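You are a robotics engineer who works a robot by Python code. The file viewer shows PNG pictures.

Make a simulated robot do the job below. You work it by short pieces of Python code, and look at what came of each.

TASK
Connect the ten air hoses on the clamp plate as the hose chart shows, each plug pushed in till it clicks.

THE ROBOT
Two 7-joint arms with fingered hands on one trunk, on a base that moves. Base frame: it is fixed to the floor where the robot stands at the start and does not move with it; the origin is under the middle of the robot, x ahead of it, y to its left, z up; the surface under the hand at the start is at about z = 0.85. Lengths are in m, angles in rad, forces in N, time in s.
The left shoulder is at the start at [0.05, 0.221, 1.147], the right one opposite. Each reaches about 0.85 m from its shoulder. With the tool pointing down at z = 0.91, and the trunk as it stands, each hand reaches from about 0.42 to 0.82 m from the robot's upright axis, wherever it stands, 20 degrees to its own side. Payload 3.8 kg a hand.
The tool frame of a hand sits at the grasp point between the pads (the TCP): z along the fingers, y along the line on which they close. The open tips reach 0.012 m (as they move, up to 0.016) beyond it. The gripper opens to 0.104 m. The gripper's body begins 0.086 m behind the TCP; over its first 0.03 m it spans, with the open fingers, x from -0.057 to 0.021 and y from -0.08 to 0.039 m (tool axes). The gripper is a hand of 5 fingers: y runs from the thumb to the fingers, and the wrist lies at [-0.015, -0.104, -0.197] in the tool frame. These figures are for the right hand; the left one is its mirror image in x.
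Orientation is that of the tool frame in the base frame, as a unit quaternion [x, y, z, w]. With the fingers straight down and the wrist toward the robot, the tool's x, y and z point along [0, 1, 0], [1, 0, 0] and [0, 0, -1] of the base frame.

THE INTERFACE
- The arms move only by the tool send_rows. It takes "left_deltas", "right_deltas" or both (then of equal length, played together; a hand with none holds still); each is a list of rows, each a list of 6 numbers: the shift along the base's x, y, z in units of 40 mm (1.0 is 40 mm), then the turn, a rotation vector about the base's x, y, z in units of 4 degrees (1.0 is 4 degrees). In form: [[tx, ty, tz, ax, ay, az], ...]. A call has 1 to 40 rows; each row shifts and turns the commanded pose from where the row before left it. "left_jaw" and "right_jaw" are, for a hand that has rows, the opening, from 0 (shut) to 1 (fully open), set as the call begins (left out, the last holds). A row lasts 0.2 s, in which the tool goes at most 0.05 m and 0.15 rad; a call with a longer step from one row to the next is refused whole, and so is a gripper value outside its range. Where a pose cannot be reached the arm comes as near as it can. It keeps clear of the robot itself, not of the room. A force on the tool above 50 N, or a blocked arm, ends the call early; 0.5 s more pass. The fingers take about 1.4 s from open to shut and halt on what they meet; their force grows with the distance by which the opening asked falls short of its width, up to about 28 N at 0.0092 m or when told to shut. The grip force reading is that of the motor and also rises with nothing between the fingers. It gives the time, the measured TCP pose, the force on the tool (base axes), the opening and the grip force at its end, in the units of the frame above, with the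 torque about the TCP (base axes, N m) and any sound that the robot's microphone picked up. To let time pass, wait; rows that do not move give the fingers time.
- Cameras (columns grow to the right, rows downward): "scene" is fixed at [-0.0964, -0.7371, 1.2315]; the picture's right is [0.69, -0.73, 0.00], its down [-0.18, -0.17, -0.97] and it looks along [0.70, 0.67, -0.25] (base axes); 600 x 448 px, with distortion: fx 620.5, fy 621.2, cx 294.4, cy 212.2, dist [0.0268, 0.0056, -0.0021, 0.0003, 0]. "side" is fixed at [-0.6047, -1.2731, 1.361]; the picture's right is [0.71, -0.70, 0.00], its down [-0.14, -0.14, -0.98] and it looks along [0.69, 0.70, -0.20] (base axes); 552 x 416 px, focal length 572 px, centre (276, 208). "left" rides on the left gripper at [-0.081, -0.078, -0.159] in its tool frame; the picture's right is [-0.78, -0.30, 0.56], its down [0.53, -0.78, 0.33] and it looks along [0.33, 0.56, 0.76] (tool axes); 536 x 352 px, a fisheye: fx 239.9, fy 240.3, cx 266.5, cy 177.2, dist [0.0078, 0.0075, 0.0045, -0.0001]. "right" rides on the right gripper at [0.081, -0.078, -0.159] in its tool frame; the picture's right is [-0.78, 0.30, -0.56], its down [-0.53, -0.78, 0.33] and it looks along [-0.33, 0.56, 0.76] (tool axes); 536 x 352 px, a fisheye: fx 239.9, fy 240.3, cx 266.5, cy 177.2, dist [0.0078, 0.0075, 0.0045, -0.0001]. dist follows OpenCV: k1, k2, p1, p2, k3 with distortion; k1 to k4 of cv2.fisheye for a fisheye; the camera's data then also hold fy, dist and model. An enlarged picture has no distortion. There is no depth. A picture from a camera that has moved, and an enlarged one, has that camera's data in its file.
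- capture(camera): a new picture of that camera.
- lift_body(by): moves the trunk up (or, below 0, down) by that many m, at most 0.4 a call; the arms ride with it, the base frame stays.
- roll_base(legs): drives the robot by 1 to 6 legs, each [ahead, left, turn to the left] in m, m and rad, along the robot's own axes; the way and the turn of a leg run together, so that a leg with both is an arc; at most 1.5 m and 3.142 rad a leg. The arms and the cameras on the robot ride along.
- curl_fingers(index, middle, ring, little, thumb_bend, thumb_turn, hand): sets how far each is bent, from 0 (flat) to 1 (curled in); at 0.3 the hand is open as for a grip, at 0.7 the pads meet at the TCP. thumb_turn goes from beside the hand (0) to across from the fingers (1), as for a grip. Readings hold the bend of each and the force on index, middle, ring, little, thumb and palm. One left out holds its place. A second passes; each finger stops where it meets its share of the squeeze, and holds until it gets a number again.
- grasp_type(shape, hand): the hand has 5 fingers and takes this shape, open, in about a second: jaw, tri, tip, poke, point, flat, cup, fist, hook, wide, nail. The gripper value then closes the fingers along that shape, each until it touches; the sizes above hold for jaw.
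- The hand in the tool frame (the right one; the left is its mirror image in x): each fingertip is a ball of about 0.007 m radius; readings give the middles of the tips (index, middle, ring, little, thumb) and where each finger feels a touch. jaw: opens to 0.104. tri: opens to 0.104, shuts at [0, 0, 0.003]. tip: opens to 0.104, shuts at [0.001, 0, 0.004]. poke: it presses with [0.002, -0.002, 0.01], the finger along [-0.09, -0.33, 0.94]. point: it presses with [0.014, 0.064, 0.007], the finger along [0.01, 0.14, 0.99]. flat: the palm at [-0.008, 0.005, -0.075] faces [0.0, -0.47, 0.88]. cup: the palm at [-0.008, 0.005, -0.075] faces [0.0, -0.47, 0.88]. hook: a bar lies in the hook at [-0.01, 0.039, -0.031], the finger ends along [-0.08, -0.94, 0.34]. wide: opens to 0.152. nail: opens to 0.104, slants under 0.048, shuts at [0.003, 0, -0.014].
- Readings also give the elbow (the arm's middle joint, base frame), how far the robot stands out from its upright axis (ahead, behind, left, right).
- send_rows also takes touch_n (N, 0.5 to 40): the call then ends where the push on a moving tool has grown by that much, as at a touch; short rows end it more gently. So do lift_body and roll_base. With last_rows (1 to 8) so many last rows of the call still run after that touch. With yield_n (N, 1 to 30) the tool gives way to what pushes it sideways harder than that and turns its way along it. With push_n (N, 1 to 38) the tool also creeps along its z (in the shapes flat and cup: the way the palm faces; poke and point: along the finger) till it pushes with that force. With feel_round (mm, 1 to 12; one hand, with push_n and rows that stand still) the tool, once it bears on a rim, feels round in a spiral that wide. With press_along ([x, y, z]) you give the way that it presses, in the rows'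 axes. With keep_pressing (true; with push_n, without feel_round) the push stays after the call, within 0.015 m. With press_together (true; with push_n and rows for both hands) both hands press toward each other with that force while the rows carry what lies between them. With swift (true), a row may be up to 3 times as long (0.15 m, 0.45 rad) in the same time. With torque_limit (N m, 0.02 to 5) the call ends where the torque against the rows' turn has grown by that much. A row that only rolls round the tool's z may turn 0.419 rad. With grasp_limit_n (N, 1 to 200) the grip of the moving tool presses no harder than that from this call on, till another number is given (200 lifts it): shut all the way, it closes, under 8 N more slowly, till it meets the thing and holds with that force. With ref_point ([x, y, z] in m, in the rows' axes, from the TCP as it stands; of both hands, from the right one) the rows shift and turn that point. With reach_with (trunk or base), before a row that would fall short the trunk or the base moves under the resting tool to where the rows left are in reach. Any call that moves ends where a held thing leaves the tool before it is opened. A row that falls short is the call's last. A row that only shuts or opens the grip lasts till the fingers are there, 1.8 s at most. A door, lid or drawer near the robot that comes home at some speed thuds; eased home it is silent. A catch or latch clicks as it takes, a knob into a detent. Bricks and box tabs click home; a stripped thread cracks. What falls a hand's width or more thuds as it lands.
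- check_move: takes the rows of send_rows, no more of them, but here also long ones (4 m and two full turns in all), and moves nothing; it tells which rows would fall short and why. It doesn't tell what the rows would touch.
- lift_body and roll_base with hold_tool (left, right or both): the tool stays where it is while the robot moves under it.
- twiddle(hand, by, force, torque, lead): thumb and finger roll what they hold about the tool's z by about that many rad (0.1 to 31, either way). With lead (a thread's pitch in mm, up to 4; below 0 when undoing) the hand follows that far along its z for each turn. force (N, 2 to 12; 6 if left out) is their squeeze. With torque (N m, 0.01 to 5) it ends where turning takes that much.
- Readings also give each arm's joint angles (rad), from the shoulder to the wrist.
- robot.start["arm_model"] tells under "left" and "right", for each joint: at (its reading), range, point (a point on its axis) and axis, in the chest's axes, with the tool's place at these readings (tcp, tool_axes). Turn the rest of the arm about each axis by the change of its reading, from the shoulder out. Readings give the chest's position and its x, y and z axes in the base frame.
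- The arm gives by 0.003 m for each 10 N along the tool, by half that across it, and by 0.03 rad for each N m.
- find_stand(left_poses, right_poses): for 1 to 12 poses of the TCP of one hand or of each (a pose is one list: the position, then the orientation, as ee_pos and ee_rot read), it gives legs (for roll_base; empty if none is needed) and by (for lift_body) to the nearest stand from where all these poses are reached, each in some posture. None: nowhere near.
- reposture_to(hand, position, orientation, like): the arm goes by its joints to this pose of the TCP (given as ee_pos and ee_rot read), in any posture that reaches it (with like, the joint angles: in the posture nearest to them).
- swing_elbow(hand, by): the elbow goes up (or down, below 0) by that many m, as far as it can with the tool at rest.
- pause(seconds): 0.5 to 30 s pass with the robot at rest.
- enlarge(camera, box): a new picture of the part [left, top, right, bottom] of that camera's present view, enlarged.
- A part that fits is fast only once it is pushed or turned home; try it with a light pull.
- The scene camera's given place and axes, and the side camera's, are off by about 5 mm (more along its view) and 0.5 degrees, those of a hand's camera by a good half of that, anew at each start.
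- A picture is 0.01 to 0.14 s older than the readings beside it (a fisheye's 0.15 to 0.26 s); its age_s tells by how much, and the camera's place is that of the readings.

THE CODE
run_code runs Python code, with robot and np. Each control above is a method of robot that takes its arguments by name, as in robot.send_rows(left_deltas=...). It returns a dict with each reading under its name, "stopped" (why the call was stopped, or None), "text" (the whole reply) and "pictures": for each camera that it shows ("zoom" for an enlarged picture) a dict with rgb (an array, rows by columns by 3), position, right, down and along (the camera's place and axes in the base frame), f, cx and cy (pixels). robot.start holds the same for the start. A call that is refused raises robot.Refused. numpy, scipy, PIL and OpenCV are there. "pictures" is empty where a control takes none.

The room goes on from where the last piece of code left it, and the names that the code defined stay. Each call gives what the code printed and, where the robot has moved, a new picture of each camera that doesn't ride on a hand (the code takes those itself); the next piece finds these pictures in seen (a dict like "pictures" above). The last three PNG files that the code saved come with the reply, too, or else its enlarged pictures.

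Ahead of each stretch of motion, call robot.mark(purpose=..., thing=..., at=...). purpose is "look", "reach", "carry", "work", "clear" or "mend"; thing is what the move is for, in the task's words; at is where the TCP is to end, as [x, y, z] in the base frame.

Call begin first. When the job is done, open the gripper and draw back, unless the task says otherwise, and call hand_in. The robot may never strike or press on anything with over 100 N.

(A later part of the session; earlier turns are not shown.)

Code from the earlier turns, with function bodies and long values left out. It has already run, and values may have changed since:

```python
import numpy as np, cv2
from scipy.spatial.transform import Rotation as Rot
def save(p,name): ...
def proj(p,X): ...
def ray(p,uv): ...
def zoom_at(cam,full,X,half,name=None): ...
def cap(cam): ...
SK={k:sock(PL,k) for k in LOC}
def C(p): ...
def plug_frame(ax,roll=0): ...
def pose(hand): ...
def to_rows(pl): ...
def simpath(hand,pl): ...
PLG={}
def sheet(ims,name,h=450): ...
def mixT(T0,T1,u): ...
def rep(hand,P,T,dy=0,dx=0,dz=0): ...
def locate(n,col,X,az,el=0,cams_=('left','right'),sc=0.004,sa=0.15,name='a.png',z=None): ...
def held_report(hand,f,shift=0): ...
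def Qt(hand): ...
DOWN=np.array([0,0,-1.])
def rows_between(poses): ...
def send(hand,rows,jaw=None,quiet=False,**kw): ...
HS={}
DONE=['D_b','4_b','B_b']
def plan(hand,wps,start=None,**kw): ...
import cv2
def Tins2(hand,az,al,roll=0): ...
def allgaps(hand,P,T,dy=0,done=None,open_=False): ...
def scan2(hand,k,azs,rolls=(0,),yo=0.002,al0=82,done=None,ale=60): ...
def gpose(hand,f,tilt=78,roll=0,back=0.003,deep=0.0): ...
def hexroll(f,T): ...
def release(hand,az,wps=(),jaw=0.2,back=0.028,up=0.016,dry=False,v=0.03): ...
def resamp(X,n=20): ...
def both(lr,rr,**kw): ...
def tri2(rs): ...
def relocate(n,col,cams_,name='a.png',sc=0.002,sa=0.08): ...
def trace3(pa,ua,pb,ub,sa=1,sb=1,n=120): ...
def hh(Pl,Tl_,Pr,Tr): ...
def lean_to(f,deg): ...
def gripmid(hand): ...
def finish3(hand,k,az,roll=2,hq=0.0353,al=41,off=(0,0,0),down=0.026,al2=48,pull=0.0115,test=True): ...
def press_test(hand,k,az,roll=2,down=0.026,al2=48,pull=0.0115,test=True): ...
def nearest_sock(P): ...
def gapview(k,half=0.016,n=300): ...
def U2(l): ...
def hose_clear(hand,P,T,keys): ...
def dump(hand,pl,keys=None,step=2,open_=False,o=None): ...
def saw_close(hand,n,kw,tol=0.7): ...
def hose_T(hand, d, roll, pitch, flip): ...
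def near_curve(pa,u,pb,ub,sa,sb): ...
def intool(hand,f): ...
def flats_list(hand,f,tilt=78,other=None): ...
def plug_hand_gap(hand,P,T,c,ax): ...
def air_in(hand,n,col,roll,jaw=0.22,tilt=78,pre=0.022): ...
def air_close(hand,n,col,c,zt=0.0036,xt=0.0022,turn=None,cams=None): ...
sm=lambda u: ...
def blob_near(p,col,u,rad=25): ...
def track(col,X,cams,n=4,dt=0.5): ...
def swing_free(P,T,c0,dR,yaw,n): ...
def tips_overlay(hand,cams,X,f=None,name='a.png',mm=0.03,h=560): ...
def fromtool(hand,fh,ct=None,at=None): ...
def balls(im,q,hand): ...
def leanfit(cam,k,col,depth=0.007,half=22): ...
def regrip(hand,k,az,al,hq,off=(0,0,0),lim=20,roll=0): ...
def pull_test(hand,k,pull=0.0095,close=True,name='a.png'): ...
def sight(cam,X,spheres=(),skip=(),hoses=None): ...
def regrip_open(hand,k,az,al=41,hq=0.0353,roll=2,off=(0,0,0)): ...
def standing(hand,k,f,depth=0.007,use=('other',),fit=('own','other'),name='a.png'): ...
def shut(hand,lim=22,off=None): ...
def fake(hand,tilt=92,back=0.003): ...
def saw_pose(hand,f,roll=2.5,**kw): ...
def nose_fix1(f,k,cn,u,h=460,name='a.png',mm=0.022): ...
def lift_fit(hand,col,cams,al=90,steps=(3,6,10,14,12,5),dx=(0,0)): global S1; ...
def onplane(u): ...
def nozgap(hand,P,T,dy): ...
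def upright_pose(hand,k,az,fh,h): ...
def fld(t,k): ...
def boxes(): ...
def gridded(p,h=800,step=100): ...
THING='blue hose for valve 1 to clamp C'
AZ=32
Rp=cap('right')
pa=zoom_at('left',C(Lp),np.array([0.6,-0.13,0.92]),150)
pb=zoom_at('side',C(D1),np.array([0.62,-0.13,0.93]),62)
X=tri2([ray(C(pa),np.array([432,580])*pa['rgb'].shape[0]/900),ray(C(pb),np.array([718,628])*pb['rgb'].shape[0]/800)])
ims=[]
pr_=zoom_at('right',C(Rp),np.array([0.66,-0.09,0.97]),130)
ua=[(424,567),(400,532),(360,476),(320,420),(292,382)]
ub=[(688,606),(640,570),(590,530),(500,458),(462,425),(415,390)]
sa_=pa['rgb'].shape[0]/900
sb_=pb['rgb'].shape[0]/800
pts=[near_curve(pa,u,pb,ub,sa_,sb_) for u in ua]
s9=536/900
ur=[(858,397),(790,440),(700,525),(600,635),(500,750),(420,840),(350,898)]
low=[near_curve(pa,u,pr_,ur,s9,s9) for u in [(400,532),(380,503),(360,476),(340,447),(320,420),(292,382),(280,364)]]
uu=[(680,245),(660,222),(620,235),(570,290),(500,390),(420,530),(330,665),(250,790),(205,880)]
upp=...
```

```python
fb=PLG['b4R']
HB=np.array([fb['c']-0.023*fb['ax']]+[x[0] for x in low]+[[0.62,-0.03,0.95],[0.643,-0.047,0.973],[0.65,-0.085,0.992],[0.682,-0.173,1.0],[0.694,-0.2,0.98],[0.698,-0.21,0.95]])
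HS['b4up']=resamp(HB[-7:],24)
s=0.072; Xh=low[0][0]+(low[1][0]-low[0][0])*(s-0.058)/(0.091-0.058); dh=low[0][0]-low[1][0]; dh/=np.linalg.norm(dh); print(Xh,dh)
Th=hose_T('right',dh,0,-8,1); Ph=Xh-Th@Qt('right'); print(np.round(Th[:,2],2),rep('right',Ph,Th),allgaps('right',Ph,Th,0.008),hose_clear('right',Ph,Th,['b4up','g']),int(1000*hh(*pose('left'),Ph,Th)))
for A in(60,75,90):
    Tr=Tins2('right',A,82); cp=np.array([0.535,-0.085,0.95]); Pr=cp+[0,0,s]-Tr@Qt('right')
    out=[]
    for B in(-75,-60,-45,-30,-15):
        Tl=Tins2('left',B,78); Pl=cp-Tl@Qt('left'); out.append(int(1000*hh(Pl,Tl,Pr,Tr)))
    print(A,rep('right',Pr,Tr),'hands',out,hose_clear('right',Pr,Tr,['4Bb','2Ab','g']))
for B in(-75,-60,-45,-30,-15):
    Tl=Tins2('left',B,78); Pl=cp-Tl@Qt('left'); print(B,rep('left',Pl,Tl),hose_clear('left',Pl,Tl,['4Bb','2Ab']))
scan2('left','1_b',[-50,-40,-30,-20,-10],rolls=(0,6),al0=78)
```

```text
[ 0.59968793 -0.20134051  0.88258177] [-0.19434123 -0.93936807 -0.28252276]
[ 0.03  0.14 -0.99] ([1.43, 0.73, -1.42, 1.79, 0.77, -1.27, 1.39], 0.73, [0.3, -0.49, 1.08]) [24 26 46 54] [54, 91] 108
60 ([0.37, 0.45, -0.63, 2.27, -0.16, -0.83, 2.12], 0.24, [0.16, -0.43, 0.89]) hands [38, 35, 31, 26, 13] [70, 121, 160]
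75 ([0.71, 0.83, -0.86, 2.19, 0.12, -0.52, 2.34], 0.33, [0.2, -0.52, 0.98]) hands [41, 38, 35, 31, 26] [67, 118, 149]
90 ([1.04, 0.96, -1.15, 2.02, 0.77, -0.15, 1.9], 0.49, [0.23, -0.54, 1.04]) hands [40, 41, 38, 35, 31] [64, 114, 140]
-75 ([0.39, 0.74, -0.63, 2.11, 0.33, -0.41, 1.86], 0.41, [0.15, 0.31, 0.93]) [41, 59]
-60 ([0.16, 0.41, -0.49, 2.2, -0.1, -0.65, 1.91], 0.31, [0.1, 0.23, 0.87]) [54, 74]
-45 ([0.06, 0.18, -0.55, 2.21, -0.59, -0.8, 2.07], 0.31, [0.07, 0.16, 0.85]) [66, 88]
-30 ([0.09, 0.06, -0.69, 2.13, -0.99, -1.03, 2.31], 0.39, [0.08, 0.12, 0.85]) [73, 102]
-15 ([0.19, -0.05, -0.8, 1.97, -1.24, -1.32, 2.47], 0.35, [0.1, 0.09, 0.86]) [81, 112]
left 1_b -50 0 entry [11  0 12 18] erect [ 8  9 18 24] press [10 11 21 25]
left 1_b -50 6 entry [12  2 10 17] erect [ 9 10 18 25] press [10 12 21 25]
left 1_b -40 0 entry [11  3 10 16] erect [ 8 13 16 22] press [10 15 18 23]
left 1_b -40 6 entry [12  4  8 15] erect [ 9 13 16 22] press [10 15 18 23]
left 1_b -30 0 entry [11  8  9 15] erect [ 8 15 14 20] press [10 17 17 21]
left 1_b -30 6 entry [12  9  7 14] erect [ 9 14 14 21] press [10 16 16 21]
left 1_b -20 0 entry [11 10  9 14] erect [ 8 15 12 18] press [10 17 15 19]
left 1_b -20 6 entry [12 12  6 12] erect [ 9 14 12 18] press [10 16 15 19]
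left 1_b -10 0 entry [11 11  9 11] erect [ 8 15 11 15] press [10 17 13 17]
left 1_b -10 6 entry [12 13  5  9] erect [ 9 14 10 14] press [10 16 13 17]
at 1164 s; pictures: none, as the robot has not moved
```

```python
P,T=pose('right')
wps=[(np.array([0.625,-0.218,0.952]),mixT(T,Th,0.5)),(Ph-0.03*Th[:,2],Th),(Ph,Th,0.014)]
pl=release('right',AZ,wps,dry=True); o=simpath('right',pl); print(len(pl[0]),max(x[1] for x in o),np.round(o[-1][0],2))
for p_,t_ in pl[0]: print(np.round(p_,3),allgaps('right',p_,t_,0.008,done=DONE[:-1]),hose_clear('right',p_,t_,['b4up','g','4Bb']),int(1000*hh(*pose('left'),p_,t_)))
```

```text
14 0.00016336986342014722 [ 1.49  0.73 -1.49  1.79  0.79 -1.24  1.42]
[ 0.691 -0.216  0.94 ] [12 18 30 29] [5, 58, 92] 142
[ 0.678 -0.222  0.947] [20 26 34 31] [9, 59, 100] 154
[ 0.663 -0.225  0.952] [26 35 43 38] [19, 59, 107] 167
[ 0.652 -0.223  0.952] [29 42 51 46] [25, 61, 110] 174
[ 0.641 -0.221  0.952] [35 50 59 54] [32, 64, 115] 180
[ 0.631 -0.219  0.951] [41 59 66 61] [38, 68, 117] 180
[ 0.622 -0.216  0.947] [42 65 71 67] [42, 73, 116] 175
[ 0.616 -0.214  0.939] [40 69 74 72] [42, 79, 116] 168
[ 0.61  -0.211  0.931] [38 69 77 78] [43, 85, 113] 156
[ 0.604 -0.208  0.922] [37 62 81 84] [46, 87, 110] 144
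[ 0.6   -0.206  0.912] [35 52 85 86] [50, 90, 107] 132
[ 0.6   -0.204  0.9  ] [30 40 85 85] [52, 91, 102] 120
[ 0.6   -0.202  0.89 ] [27 30 83 85] [54, 91, 98] 111
[ 0.6   -0.202  0.886] [24 26 82 86] [54, 91, 97] 108
at 1164 s; pictures: none, as the robot has not moved
```

```python
r=release('right',AZ,[],jaw=0.22,back=0.03,up=0.014)
P,T=pose('right'); wps=[(np.array([0.625,-0.218,0.95]),mixT(T,Th,0.55)),(Ph-0.03*Th[:,2],Th),(Ph,Th,0.014)]
robot.mark(purpose='reach',thing=THING,at=list(map(float,Ph)))
r=send('right',to_rows(plan('right',wps))); print(r.get('right_touch'))
D1=cap('side'); S1=cap('scene'); cap('right'); cap('left')
f=relocate('b4R','b',('left','side'),name='b.png',sc=0.004,sa=0.12)
tips_overlay('right',('right','left','scene'),Xh,name='a.png')
```

```text
t=1165.1 ee_pos=[0.671, -0.2296, 0.9509] wrist_force=[-0.3, 0.2, 0.3] finger forces=[0.0, 0.0, 0.1, 0.1, 0.0, 0.0] tips [[8.7, 18.3, 3.3], [-8.3, 18.7, 4.9], [0.6, -19.9, 2.6]] ['stops so far: 1, the hardest at 55 N']
t=1168.0 ee_pos=[0.6001, -0.2013, 0.8846] wrist_force=[-0.1, 0.5, -0.1] finger forces=[0.1, 0.1, 0.1, 0.0, 0.0, 0.1] tips [[8.7, 18.3, 3.3], [-8.3, 18.7, 4.9], [0.6, -19.9, 2.6]] ['stops so far: 1, the hardest at 55 N']
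None
b4R [ 0.589  -0.2682  0.8595] az -98.9 el -13.6 roll 0 cost -100.0 
[(100.0, [0.0, 0.0, 0.0]), (99.9, [-0.0, 0.0, 0.0]), (98.6, [-0.0, -0.0, -0.0]), (54.4, [-0.0, 0.1, 0.1])]
at 1168 s; pictures: scene, side, b.png, a.png
```

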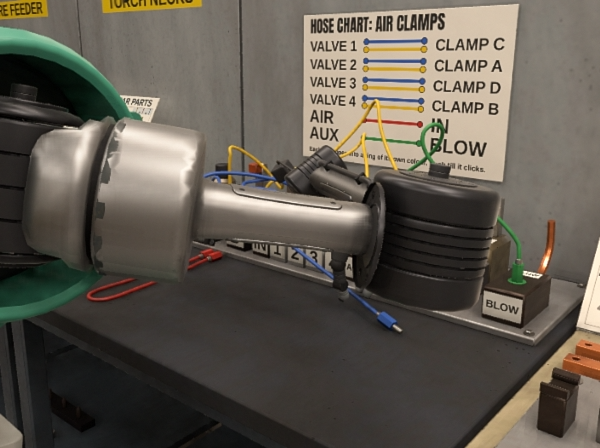

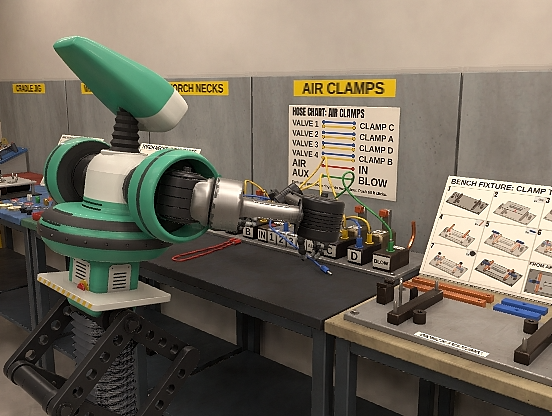

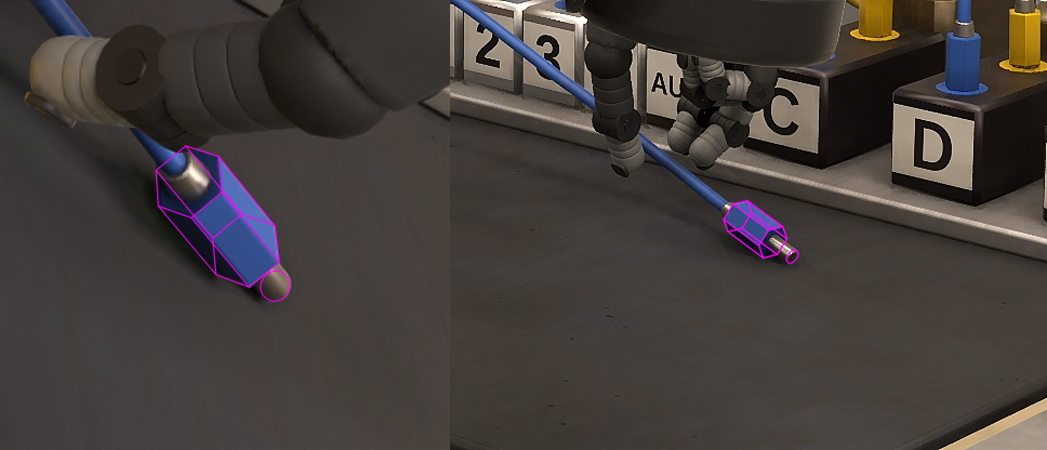

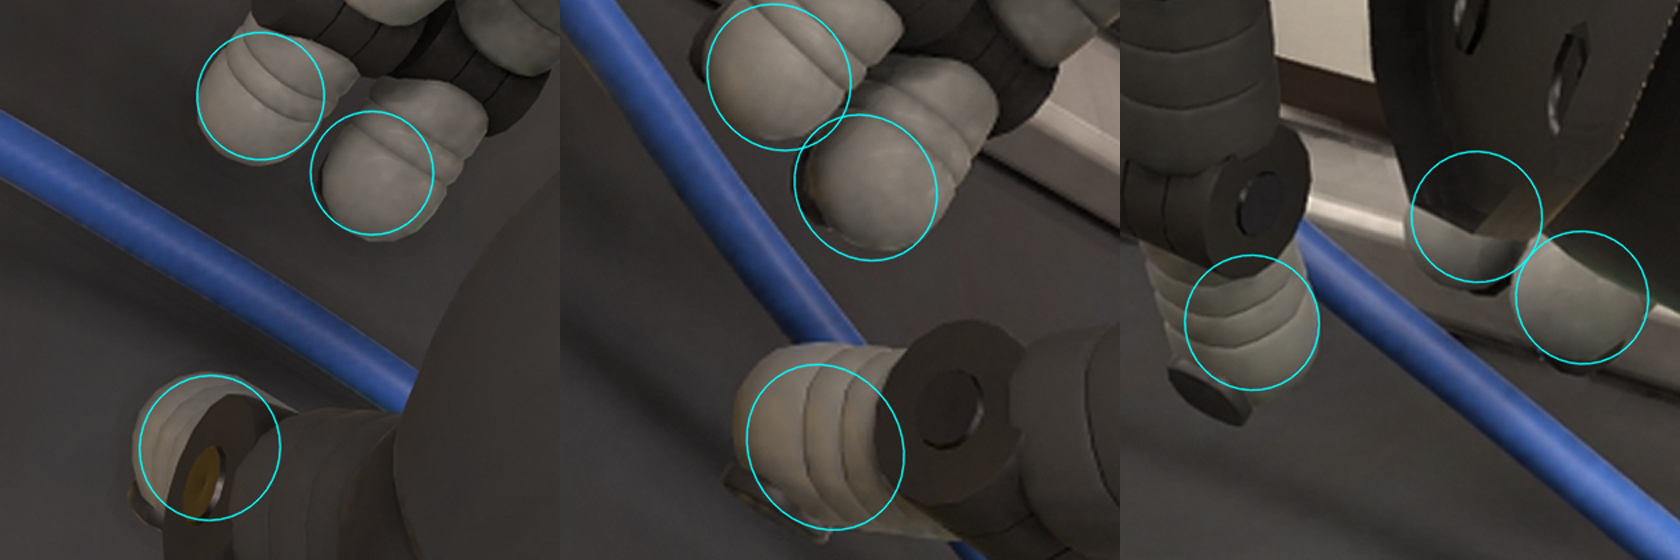

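```python
vo=tips_overlay('right',('right','left','scene'),Xh,name='a.png')
def line_in_tool(hand,vo,lines,offs,h=560):
    P,T=pose(hand); N=[];B=[]
    for (q,M,n),ln,of in zip(vo,lines,offs):
        if ln is None: continue
        rs_=[ray(q,np.linalg.solve(M[:,:2],(np.array(u,float)+of)*n/h-M[:,2])) for u in ln]; nn=np.cross(rs_[0][1],rs_[1][1]); nn/=np.linalg.norm(nn); N.append(T.T@nn); B.append(nn@(rs_[0][0]-P))
    N=np.array(N);B=np.array(B); out=[]
    for x in(-0.009,0,0.009):
        yz=np.linalg.lstsq(N[:,1:],B-N[:,0]*x,rcond=None)[0]; out.append(np.r_[x,yz]); print(np.round(1000*out[-1],1),np.round(1000*(N@out[-1]-B),1))
    return np.array(out)
hl=line_in_tool('right',vo,[[(0,146),(400,393)],[(32,30),(272,345)],[(200,275),(530,535)]],[(-3,-3),(8,5),(3,-2)])
```

```text
[-9.  -1.9  7. ] [ 0.1  0.1 -0.2]
[ 0.  -2.3  5.8] [ 0.1  0.2 -0.3]
[ 9.  -2.8  4.7] [ 0.1  0.3 -0.3]
at 1168 s; pictures: a.png
```

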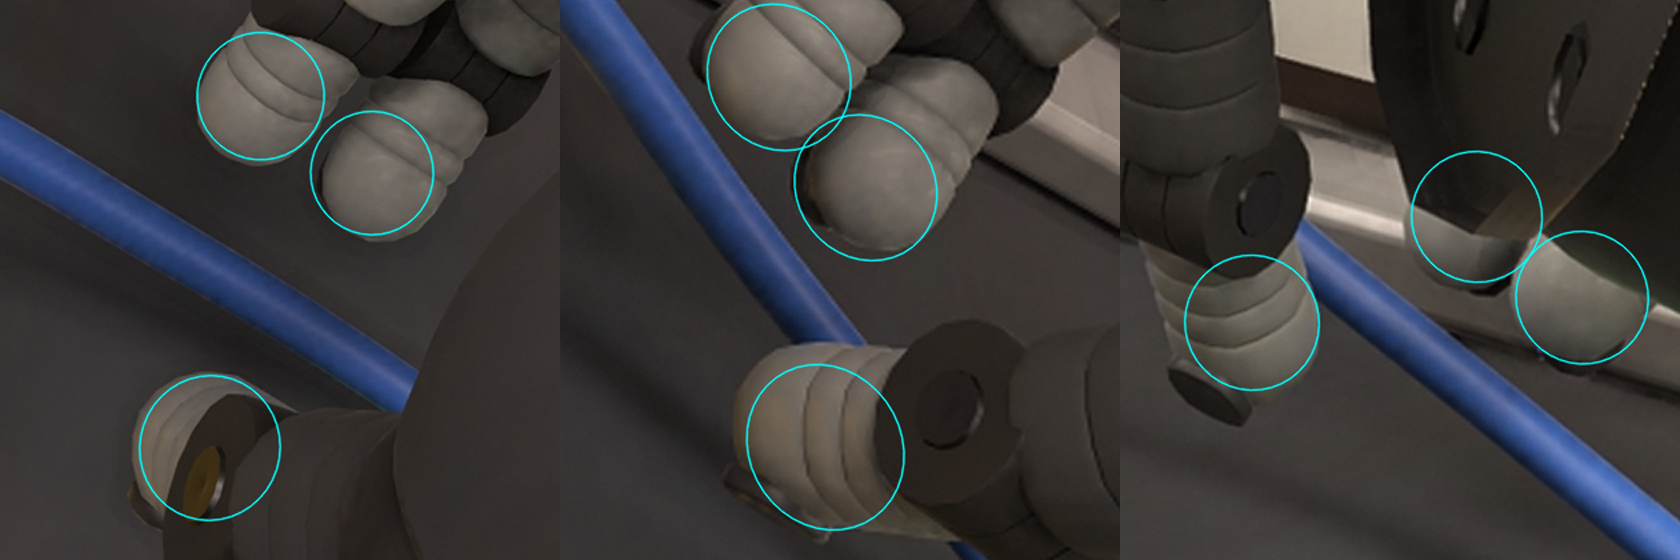

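```python
P,T=pose('right'); d=T@np.array([0,-0.0012,0.0027])
r=send('right',[[*map(float,d/0.04),0,0,0]],quiet=True)
r=send('right',[[0]*6]*2,jaw=0.0,grasp_limit_n=18); print(r.get('right_touch'),r['right_finger_gap'],r['right_grip_force'])
D1=cap('side'); S1=cap('scene'); cap('right'); cap('left')
vo=tips_overlay('right',('right','left','scene'),Xh,name='a.png')
```

```text
t=1170.2 ee_pos=[0.5985, -0.2004, 0.8826] wrist_force=[1.4, -0.2, 0.1] finger forces=[0.0, 0.0, 0.0, 0.1, 0.1, 0.2] tips [[9.2, 2.2, 4.1], [-7.7, 5.3, 4.4], [-0.4, -11.8, 5.8]] ['stops so far: 1, the hardest at 55 N']
None 0.0 18.0
at 1171 s; pictures: scene, side, a.png
```

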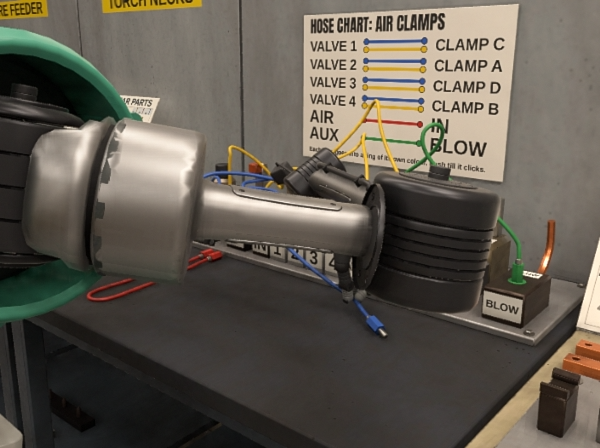

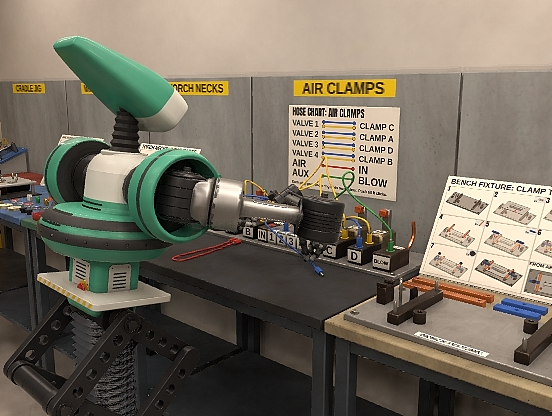

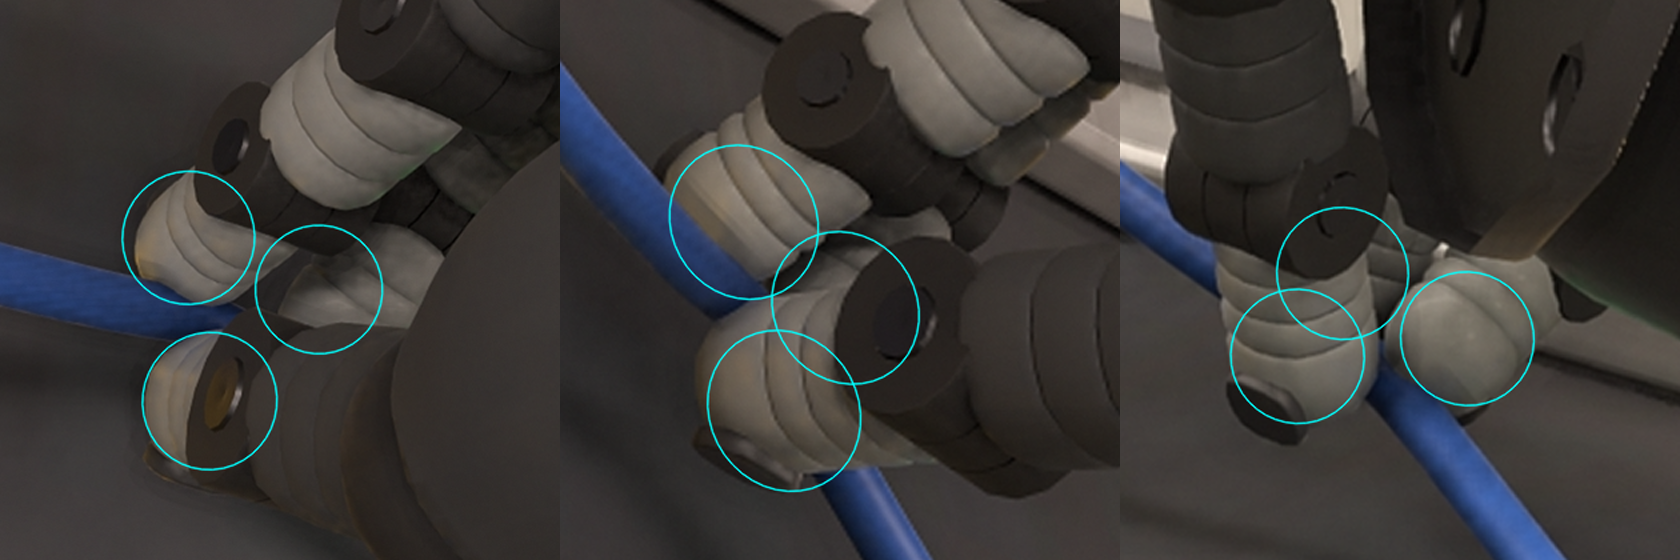

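```python
f=locate('b4R','b',[0.570,-0.263,0.86],-118,el=-14,cams_=('left','scene','side'),name='a.png'); ct=intool('right',f); P,T=pose('right'); at=T.T@f['ax']; print(np.round(at,2))
held_report('right',f); fhR=f
A=72; T0=Tins2('right',A,f['tilt']); a=T0@at; v=np.cross(a,DOWN); print('lean if plain',np.round(np.degrees(np.arcsin(np.linalg.norm(v))),1),np.round(a,2))
for frac in(0,0.5,1):
    Tr=Rot.from_rotvec(frac*v/np.linalg.norm(v)*np.arccos(a@DOWN)).as_matrix()@T0; cp=np.array([0.55,-0.085,0.945]); Pr=cp-Tr@ct
    g=dict(f); g['c']=cp; g['ax']=Tr@at; _,u_,v_=plug_frame(g['ax']); uw=Tr@f['ut']; g['roll']=np.arctan2(uw@v_,uw@u_)
    print(frac,np.round(Pr,3),rep('right',Pr,Tr),hose_clear('right',Pr,Tr,['4Bb','2Ab','g']),int(1000*hh(*pose('left'),Pr,Tr)))
    for ro in np.arange(-180,180,1.0):
        Pg,Tg=gpose('left',g,78,ro); azl=np.degrees(np.arctan2(Tg[1,2],Tg[0,2]))
        if abs(hexroll(g,Tg))>29.45 and -110<azl<20: print('   L az %.0f el %.0f'%(azl,np.degrees(np.arcsin(Tg[2,2]))),int(1000*hh(Pg,Tg,Pr,Tr)),rep('left',Pg,Tg))
```

```text
b4R [ 0.56   -0.2583  0.8584] az -118.5 el -7.8 roll 2 cost -129.7 
[(129.7, [0.0, 0.0, 0.0]), (129.4, [-0.0, 0.0, 0.1]), (128.9, [-0.0, 0.0, -0.0]), (128.5, [-0.0, 0.0, -0.0])]
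in tool [-67.2 -26.4  14.6] tilt 90.1 side -16.8 hexroll 4.0
[-0.96 -0.29 -0.  ]
held: centre [-67.2 -26.4  14.6] tilt 90.1 side -16.8 alts [(129.7, [0.0, 0.0, 0.0]), (129.4, [-0.0, 0.0, 0.1]), (128.9, [-0.0, 0.0, -0.0]), (128.5, [-0.0, 0.0, -0.0])]
lean if plain 16.8 [-0.28  0.09 -0.96]
0 [ 0.571 -0.107  1.012] ([0.42, 0.57, -0.55, 2.05, 0.28, -0.37, 1.94], 0.46, [0.17, -0.46, 0.91]) [67, 119, 112] 75
   L az -86 el -19 44 ([0.92, 0.92, -1.02, 2.01, 0.9, -0.52, 1.81], 0.51, [0.22, 0.34, 1.01])
   L az -22 el -29 31 ([0.32, -0.05, -0.74, 2.04, -0.87, -1.48, 2.08], 0.35, [0.14, 0.09, 0.86])
0.5 [ 0.561 -0.104  1.015] ([0.39, 0.57, -0.55, 2.05, 0.13, -0.27, 1.94], 0.46, [0.16, -0.46, 0.9]) [68, 121, 122] 70
   L az -84 el -16 44 ([0.79, 0.91, -0.95, 2.01, 0.73, -0.37, 1.83], 0.5, [0.2, 0.34, 1.0])
   L az -22 el -20 31 ([0.25, -0.02, -0.75, 2.04, -0.98, -1.33, 2.23], 0.38, [0.12, 0.1, 0.86])
1 [ 0.551 -0.101  1.017] ([0.27, 0.43, -0.44, 2.04, 0.57, -0.19, 1.24], 0.47, [0.13, -0.43, 0.88]) [70, 123, 133] 64
   L az -82 el -12 44 ([0.73, 0.91, -0.95, 1.99, 0.39, -0.22, 2.04], 0.52, [0.19, 0.34, 0.99])
   L az -22 el -12 31 ([0.18, -0.0, -0.74, 2.01, -1.13, -1.18, 2.41], 0.4, [0.1, 0.1, 0.85])
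at 1172 s; pictures: a.png
```

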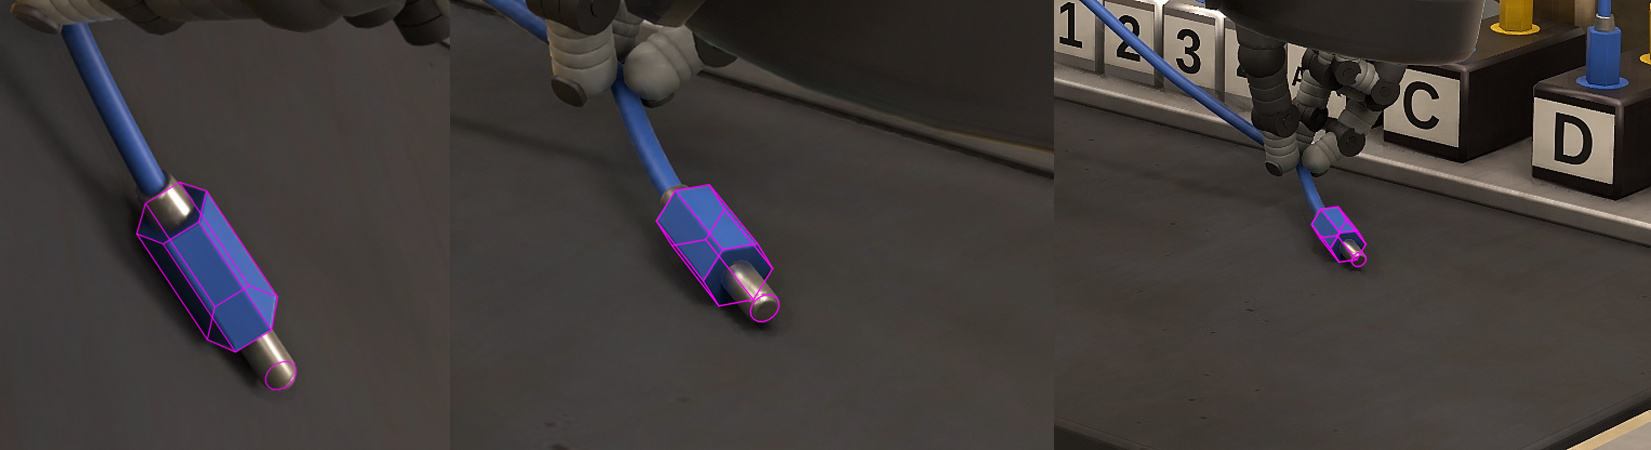

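```python
at_e=np.array([-np.sin(np.radians(80))*np.cos(np.radians(22)),-np.sin(np.radians(22)),np.cos(np.radians(80))*np.cos(np.radians(22))]); ct_e=np.array([-0.064,-0.030,0.019])
A=64; T0=Tins2('right',A,80); a=T0@at_e; v=np.cross(a,DOWN); Tr=Rot.from_rotvec(0.7*v/np.linalg.norm(v)*np.arccos(a@DOWN)).as_matrix()@T0
cp=np.array([0.562,-0.075,0.94]); Pr=cp-Tr@ct_e; P,T=pose('right'); print(np.round(Pr,3))
wr=[(P+[-0.004,0.008,0.04],mixT(T,Tr,0.12)),(np.array([0.585,-0.145,0.985]),mixT(T,Tr,0.6)),(Pr,Tr)]
plR=plan('right',wr,v=0.03); o=simpath('right',plR); print(len(plR[0]),max(x[1] for x in o),[float(round(x[0][5],2)) for x in o])
Tl=Tins2('left',-33,76); Pl=cp-0.052*Tl[:,2]; plL=plan('left',[(Pl,Tl)],nmin=len(plR[0])-2); print(np.round(Pl,3),len(plL[0]))
LL=plL[0]+[plL[0][-1]]*20
for (p_,t_),(pl_,tl_) in zip(plR[0],LL): print(np.round(p_,3),'nose',np.round(p_+t_@(ct_e+0.028*at_e),3),allgaps('right',p_,t_,0.002),hose_clear('right',p_,t_,['4Bb','2Ab','g']),int(1000*hh(pl_,tl_,p_,t_)))
rl,rr_=to_rows(plL),to_rows(plR); rl+=[[0]*6]*(len(rr_)-len(rl))
print(robot.check_move(left_deltas=rl+rows_between([(Pl,Tl),(cp,Tl)]),right_deltas=rr_+[[0]*6])['text'][:300])
```

```text
[ 0.569 -0.087  1.012]
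13 9.379960201165876e-05 [-1.24, -1.21, -1.15, -1.07, -0.99, -0.92, -0.85, -0.8, -0.76, -0.73, -0.71, -0.69, -0.69]
[ 0.52  -0.048  0.953] 11
[ 0.598 -0.199  0.89 ] nose [ 0.542 -0.273  0.851] [28 30 49 57] [102, 154, 92] 111
[ 0.596 -0.195  0.908] nose [ 0.541 -0.266  0.863] [42 48 52 57] [101, 170, 90] 131
[ 0.594 -0.187  0.928] nose [ 0.541 -0.254  0.873] [53 67 61 61] [100, 170, 90] 137
[ 0.592 -0.178  0.941] nose [ 0.543 -0.239  0.876] [63 80 69 66] [97, 164, 91] 126
[ 0.59  -0.169  0.953] nose [ 0.544 -0.222  0.88 ] [71 89 76 72] [94, 158, 91] 115
[ 0.588 -0.16   0.965] nose [ 0.547 -0.205  0.884] [80 95 84 78] [93, 152, 93] 104
[ 0.586 -0.151  0.977] nose [ 0.549 -0.187  0.89 ] [ 89 101  93  86] [93, 145, 96] 94
[ 0.583 -0.14   0.986] nose [ 0.552 -0.167  0.894] [ 96 107 101  95] [92, 138, 101] 84
[ 0.58  -0.127  0.993] nose [ 0.553 -0.144  0.897] [103 110 102  97] [83, 129, 106] 73
[ 0.576 -0.114  0.999] nose [ 0.555 -0.121  0.901] [109 114 104  98] [72, 120, 111] 64
[ 0.573 -0.1    1.006] nose [ 0.557 -0.097  0.906] [116 116 108 100] [61, 111, 117] 57
[ 0.57  -0.091  1.01 ] nose [ 0.559 -0.08   0.91 ] [120 116 111 103] [53, 105, 122] 54
[ 0.569 -0.087  1.012] nose [ 0.559 -0.074  0.912] [122 111 112 104] [51, 102, 124] 52
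every row is in reach
left fingertips at the last pose, as now bent (base frame): [[0.577, -0.062, 0.948], [0.574, -0.059, 0.931], [0.508, -0.047, 0.93], [0.5, -0.044, 0.92], [0.554, -0.092, 0.94]]
right fingertips at the last pose, as now bent (base frame): [[0.574, -0.082, 1.019], [0.573, -0.088,
at 1172 s; pictures: scene, side
```

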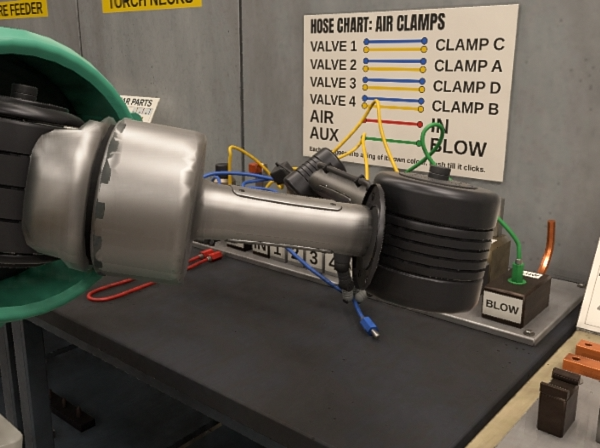

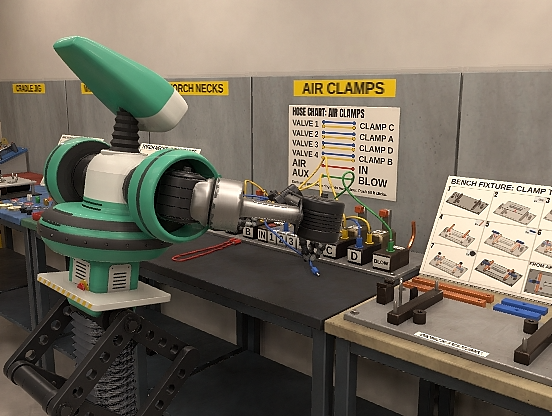

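```python
cap('side'); X=np.array([0.63,0.03,0.99])
pL=zoom_at('left',C(cap('left')),X,80); pS=zoom_at('scene',C(cap('scene')),X,75); pD=zoom_at('side',C(cap('side')),X,45); Rp=cap('right')
save(gridded(pL,900),'a.png'); save(gridded(pD,800),'b.png'); pR=zoom_at('right',C(Rp),np.array([0.65,-0.03,0.98]),100); sheet([Rp,pR],'c.png',700)
```

```text
at 1172 s; pictures: a.png, b.png, c.png
```

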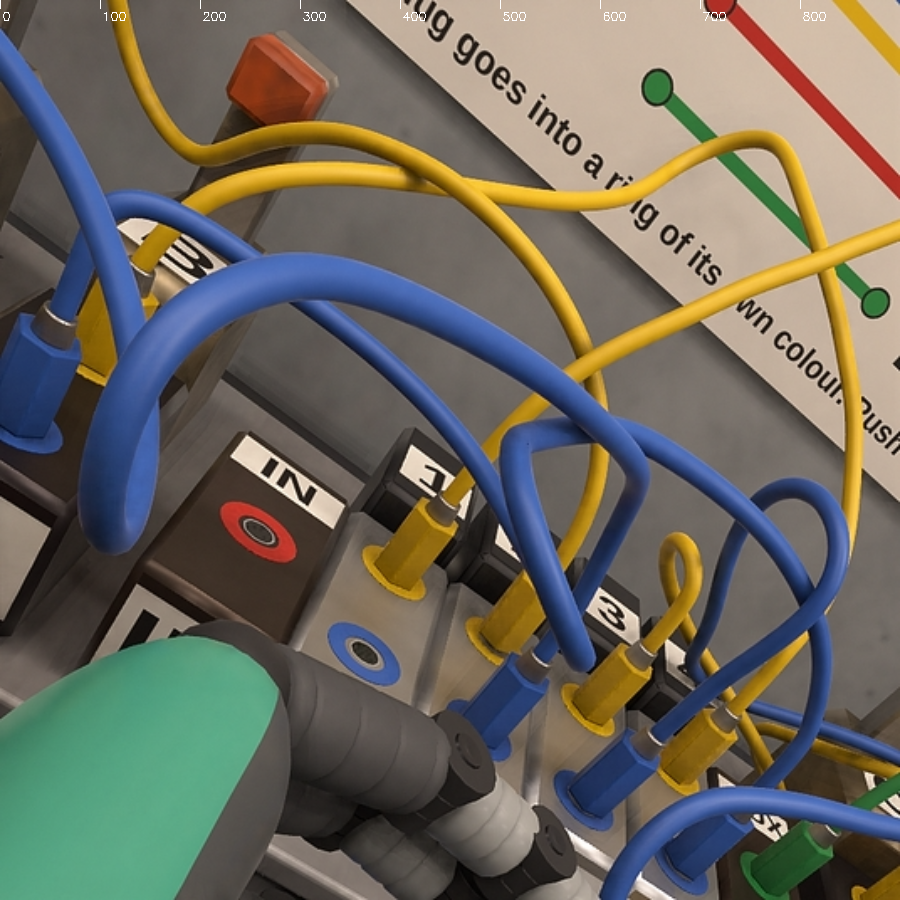

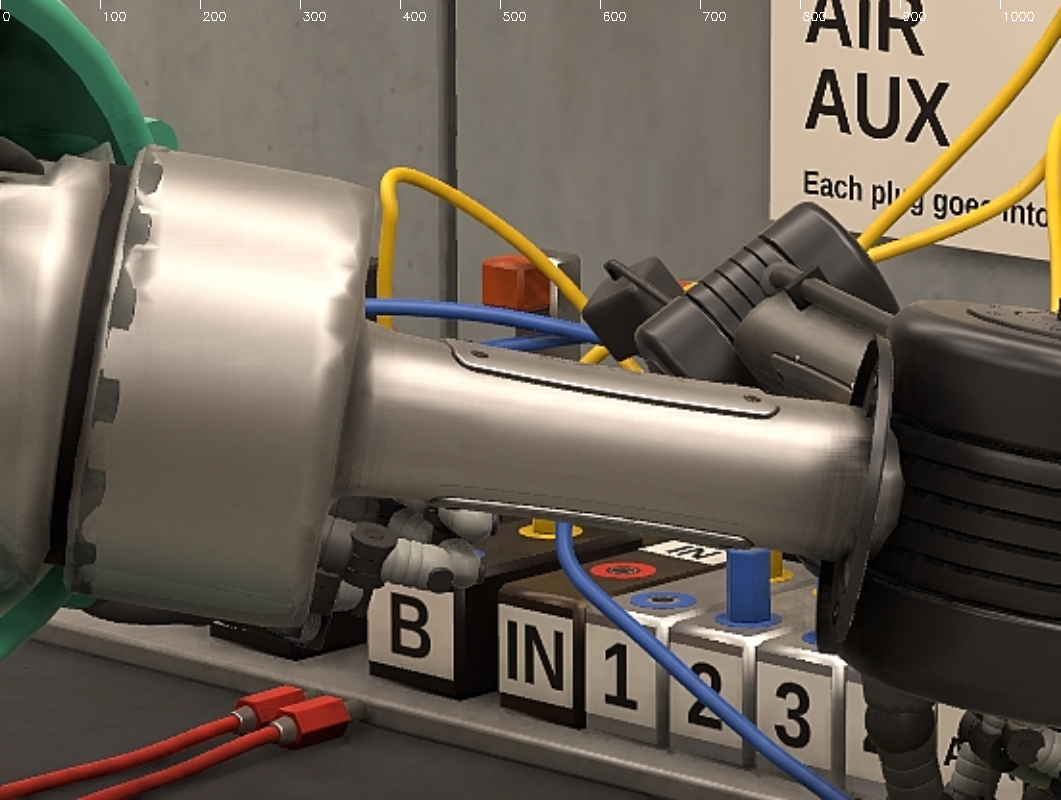

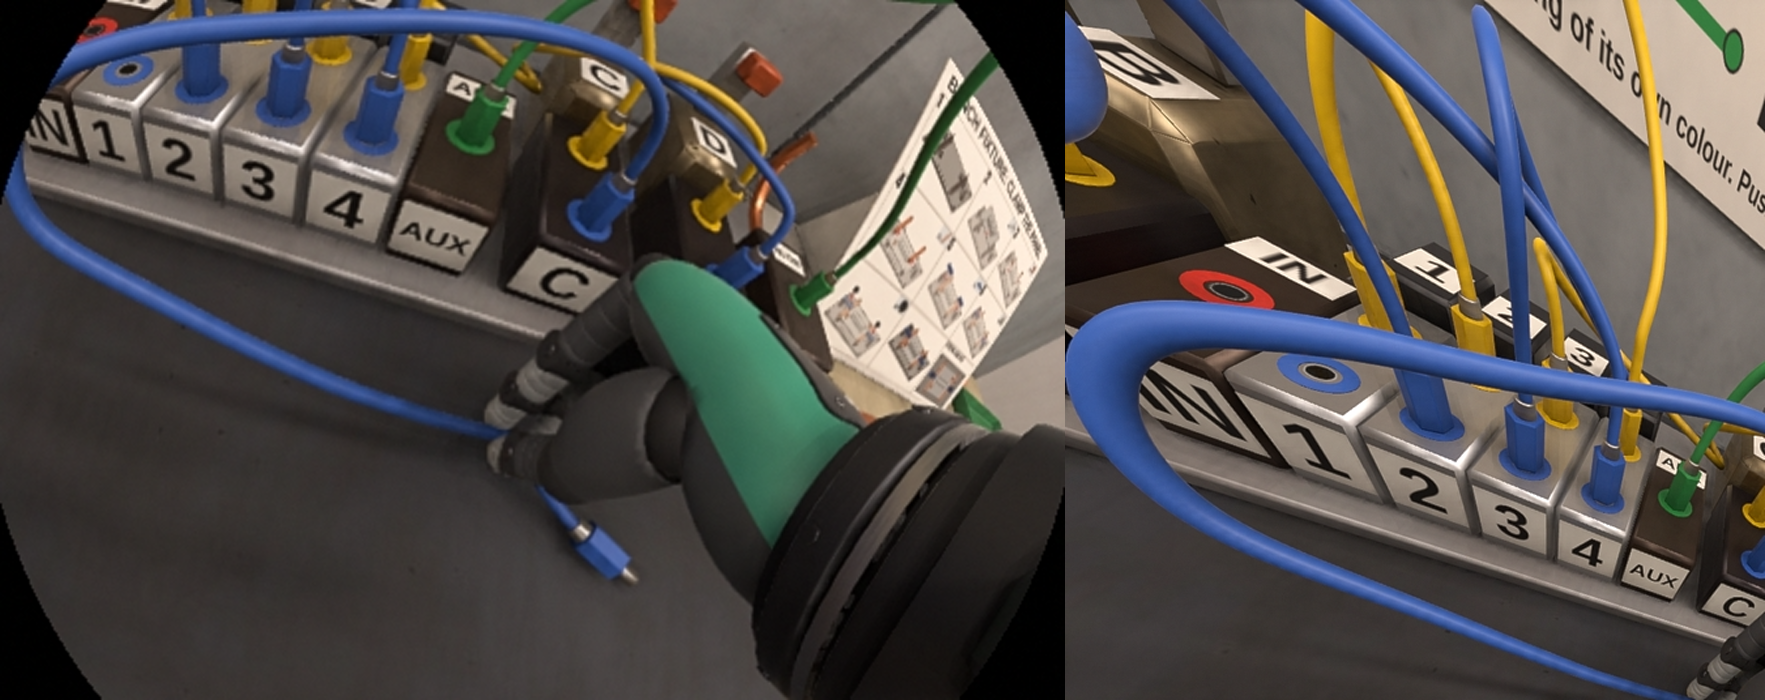

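```python
sL=pL['rgb'].shape[0]/900
tp_=lambda k,p,s:tuple(proj(C(p),np.array([SK[k]+[0,0,0.038]]))[0]/s)
print([np.round(tp_(k,pb,sb_)) for k in('4_b','B_b','2_b','A_b')],[np.round(tp_(k,pL,sL)) for k in('4_b','B_b','2_b','A_b')])
ua=[tp_('4_b',pL,sL),(812,725),(822,660),(795,580),(720,490),(620,425),(535,428),(513,470),(545,580),(585,665),(553,595),(490,480),(400,380),(260,255),(140,205),(82,245),tp_('B_b',pL,sL)]
ub=[tp_('4_b',pb,sb_),(590,255),(530,195),(430,172),(330,173),(275,183),(252,210),(280,233),(340,243),(375,233),(360,213),(310,205),(268,208),(247,235),tp_('B_b',pb,sb_)]
X4=trace3(pL,ua,pb,ub,sL,sb_); print(np.round(resamp(X4,14),3).tolist())
im=cv2.resize(pR['rgb'],None,fx=1.5,fy=1.5); 
for Xc,c_ in((X4,(255,0,255)),(HS['2Ab'],(0,255,255))): [cv2.circle(im,(int(u*1.5),int(v*1.5)),1,c_,-1) for u,v in proj(C(pR),resamp(Xc,80)) if abs(u)<3000 and abs(v)<3000]
im2=cv2.resize(pr_['rgb'],None,fx=1.5,fy=1.5)
for Xc,c_ in((X4,(255,0,255)),(HS['2Ab'],(0,255,255))): [cv2.circle(im2,(int(u*1.5),int(v*1.5)),1,c_,-1) for u,v in proj(C(pr_),resamp(Xc,80)) if abs(u)<3000 and abs(v)<3000]
im3=cv2.resize(pL['rgb'],None,fx=1.5,fy=1.5)
for Xc,c_ in((X4,(255,0,255)),(HS['2Ab'],(0,255,255))): [cv2.circle(im3,(int(u*1.5),int(v*1.5)),1,c_,-1) for u,v in proj(C(pL),resamp(Xc,80)) if abs(u)<3000 and abs(v)<3000]
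sheet([im,im2,im3],'a.png',620)
```

```text
[array([596., 330.]), array([251., 261.]), array([466., 304.]), array([132., 237.])] [array([761., 797.]), array([ 68., 300.]), array([554., 649.]), array([-323.,   19.])]
len 0.522 mean miss 0.0005
[[0.694, -0.101, 0.953], [0.697, -0.087, 0.989], [0.696, -0.052, 1.009], [0.69, -0.013, 1.014], [0.663, 0.016, 1.016], [0.627, 0.031, 1.017], [0.588, 0.027, 1.011], [0.586, 0.002, 0.997], [0.624, 0.004, 0.988], [0.66, 0.021, 0.985], [0.686, 0.052, 0.984], [0.705, 0.086, 0.981], [0.703, 0.124, 0.978], [0.68, 0.134, 0.953]]
at 1172 s; pictures: a.png
```

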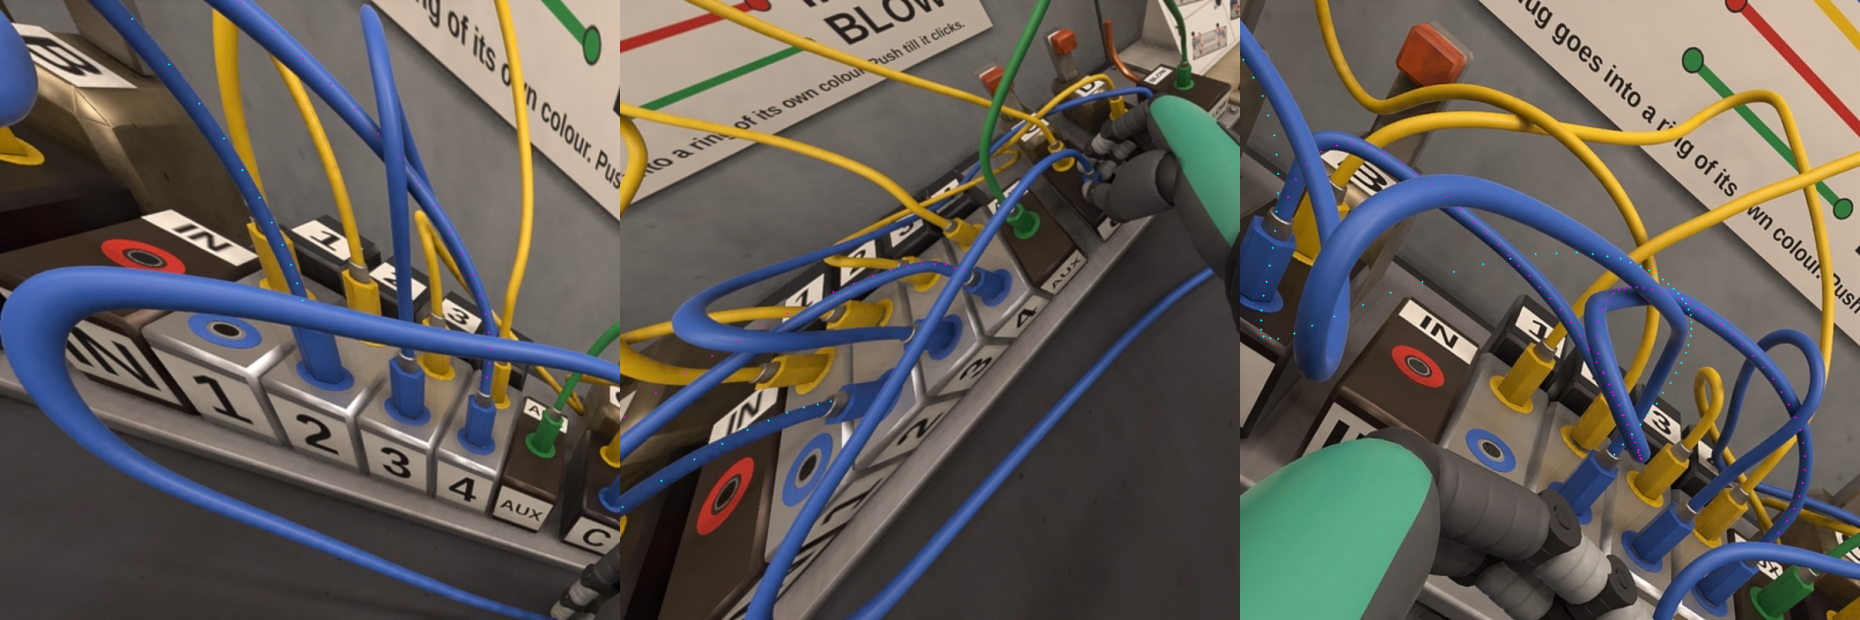

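```python
HS['4Bb']=resamp(X4,40); P,T=pose('right')
wr=[(P+[-0.005,0.0,0.045],mixT(T,Tr,0.2)),(np.array([0.583,-0.175,0.985]),mixT(T,Tr,0.68)),(Pr,Tr)]
plR=plan('right',wr,v=0.03); plL=plan('left',[(Pl,Tl)],nmin=len(plR[0])-2)
print([round(float((p_+t_@(ct_e+0.028*at_e))[2]),3) for p_,t_ in plR[0]])
robot.mark(purpose='carry',thing=THING,at=list(map(float,Pr)))
r=both(to_rows(plL),to_rows(plR)); print(r['stopped'])
D1=cap('side'); S1=cap('scene'); cap('right'); cap('left')
P,T=pose('right'); a=T@at_e
f=locate('b4R','b',P+T@ct_e,np.degrees(np.arctan2(a[1],a[0])),el=np.degrees(np.arcsin(a[2])),cams_=('left','right'),sc=0.008,sa=0.2,name='a.png')
sheet([cap('left'),cap('right')],'b.png',500)
```

```text
[0.849, 0.856, 0.865, 0.87, 0.873, 0.877, 0.882, 0.887, 0.893, 0.898, 0.904, 0.91, 0.912]
t=1174.5 ee_pos=[0.5203, -0.047, 0.9529] wrist_force=[0.9, 0.0, 0.5] finger forces=[0.0, 0.1, 0.0, 0.0, 0.1, 0.0] tips [[-9.2, 18.2, 4.0], [9.3, 19.1, 4.1], [0.3, -19.1, 3.4]] ['stops so far: 1, the hardest at 55 N']
t=1174.5 ee_pos=[0.5697, -0.0869, 1.0121] wrist_force=[0.4, -0.5, -1.1] finger forces=[0.0, 0.0, 0.0, 0.1, 0.0, 0.0] tips [[8.3, 3.5, 4.3], [-11.6, 0.1, 3.2], [-0.9, -10.0, 3.5]] ['stops so far: 1, the hardest at 55 N']
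None
b4R [ 0.5583 -0.0695  0.9371] az 144.2 el -77.4 roll 55 cost -73.4 
[(73.4, [0.0, 0.0, 0.0]), (73.0, [-0.0, -0.0, -0.0]), (72.8, [-0.0, -0.0, -0.0]), (8.5, [0.1, -0.2, 0.6])]
at 1175 s; pictures: scene, side, a.png, b.png
```

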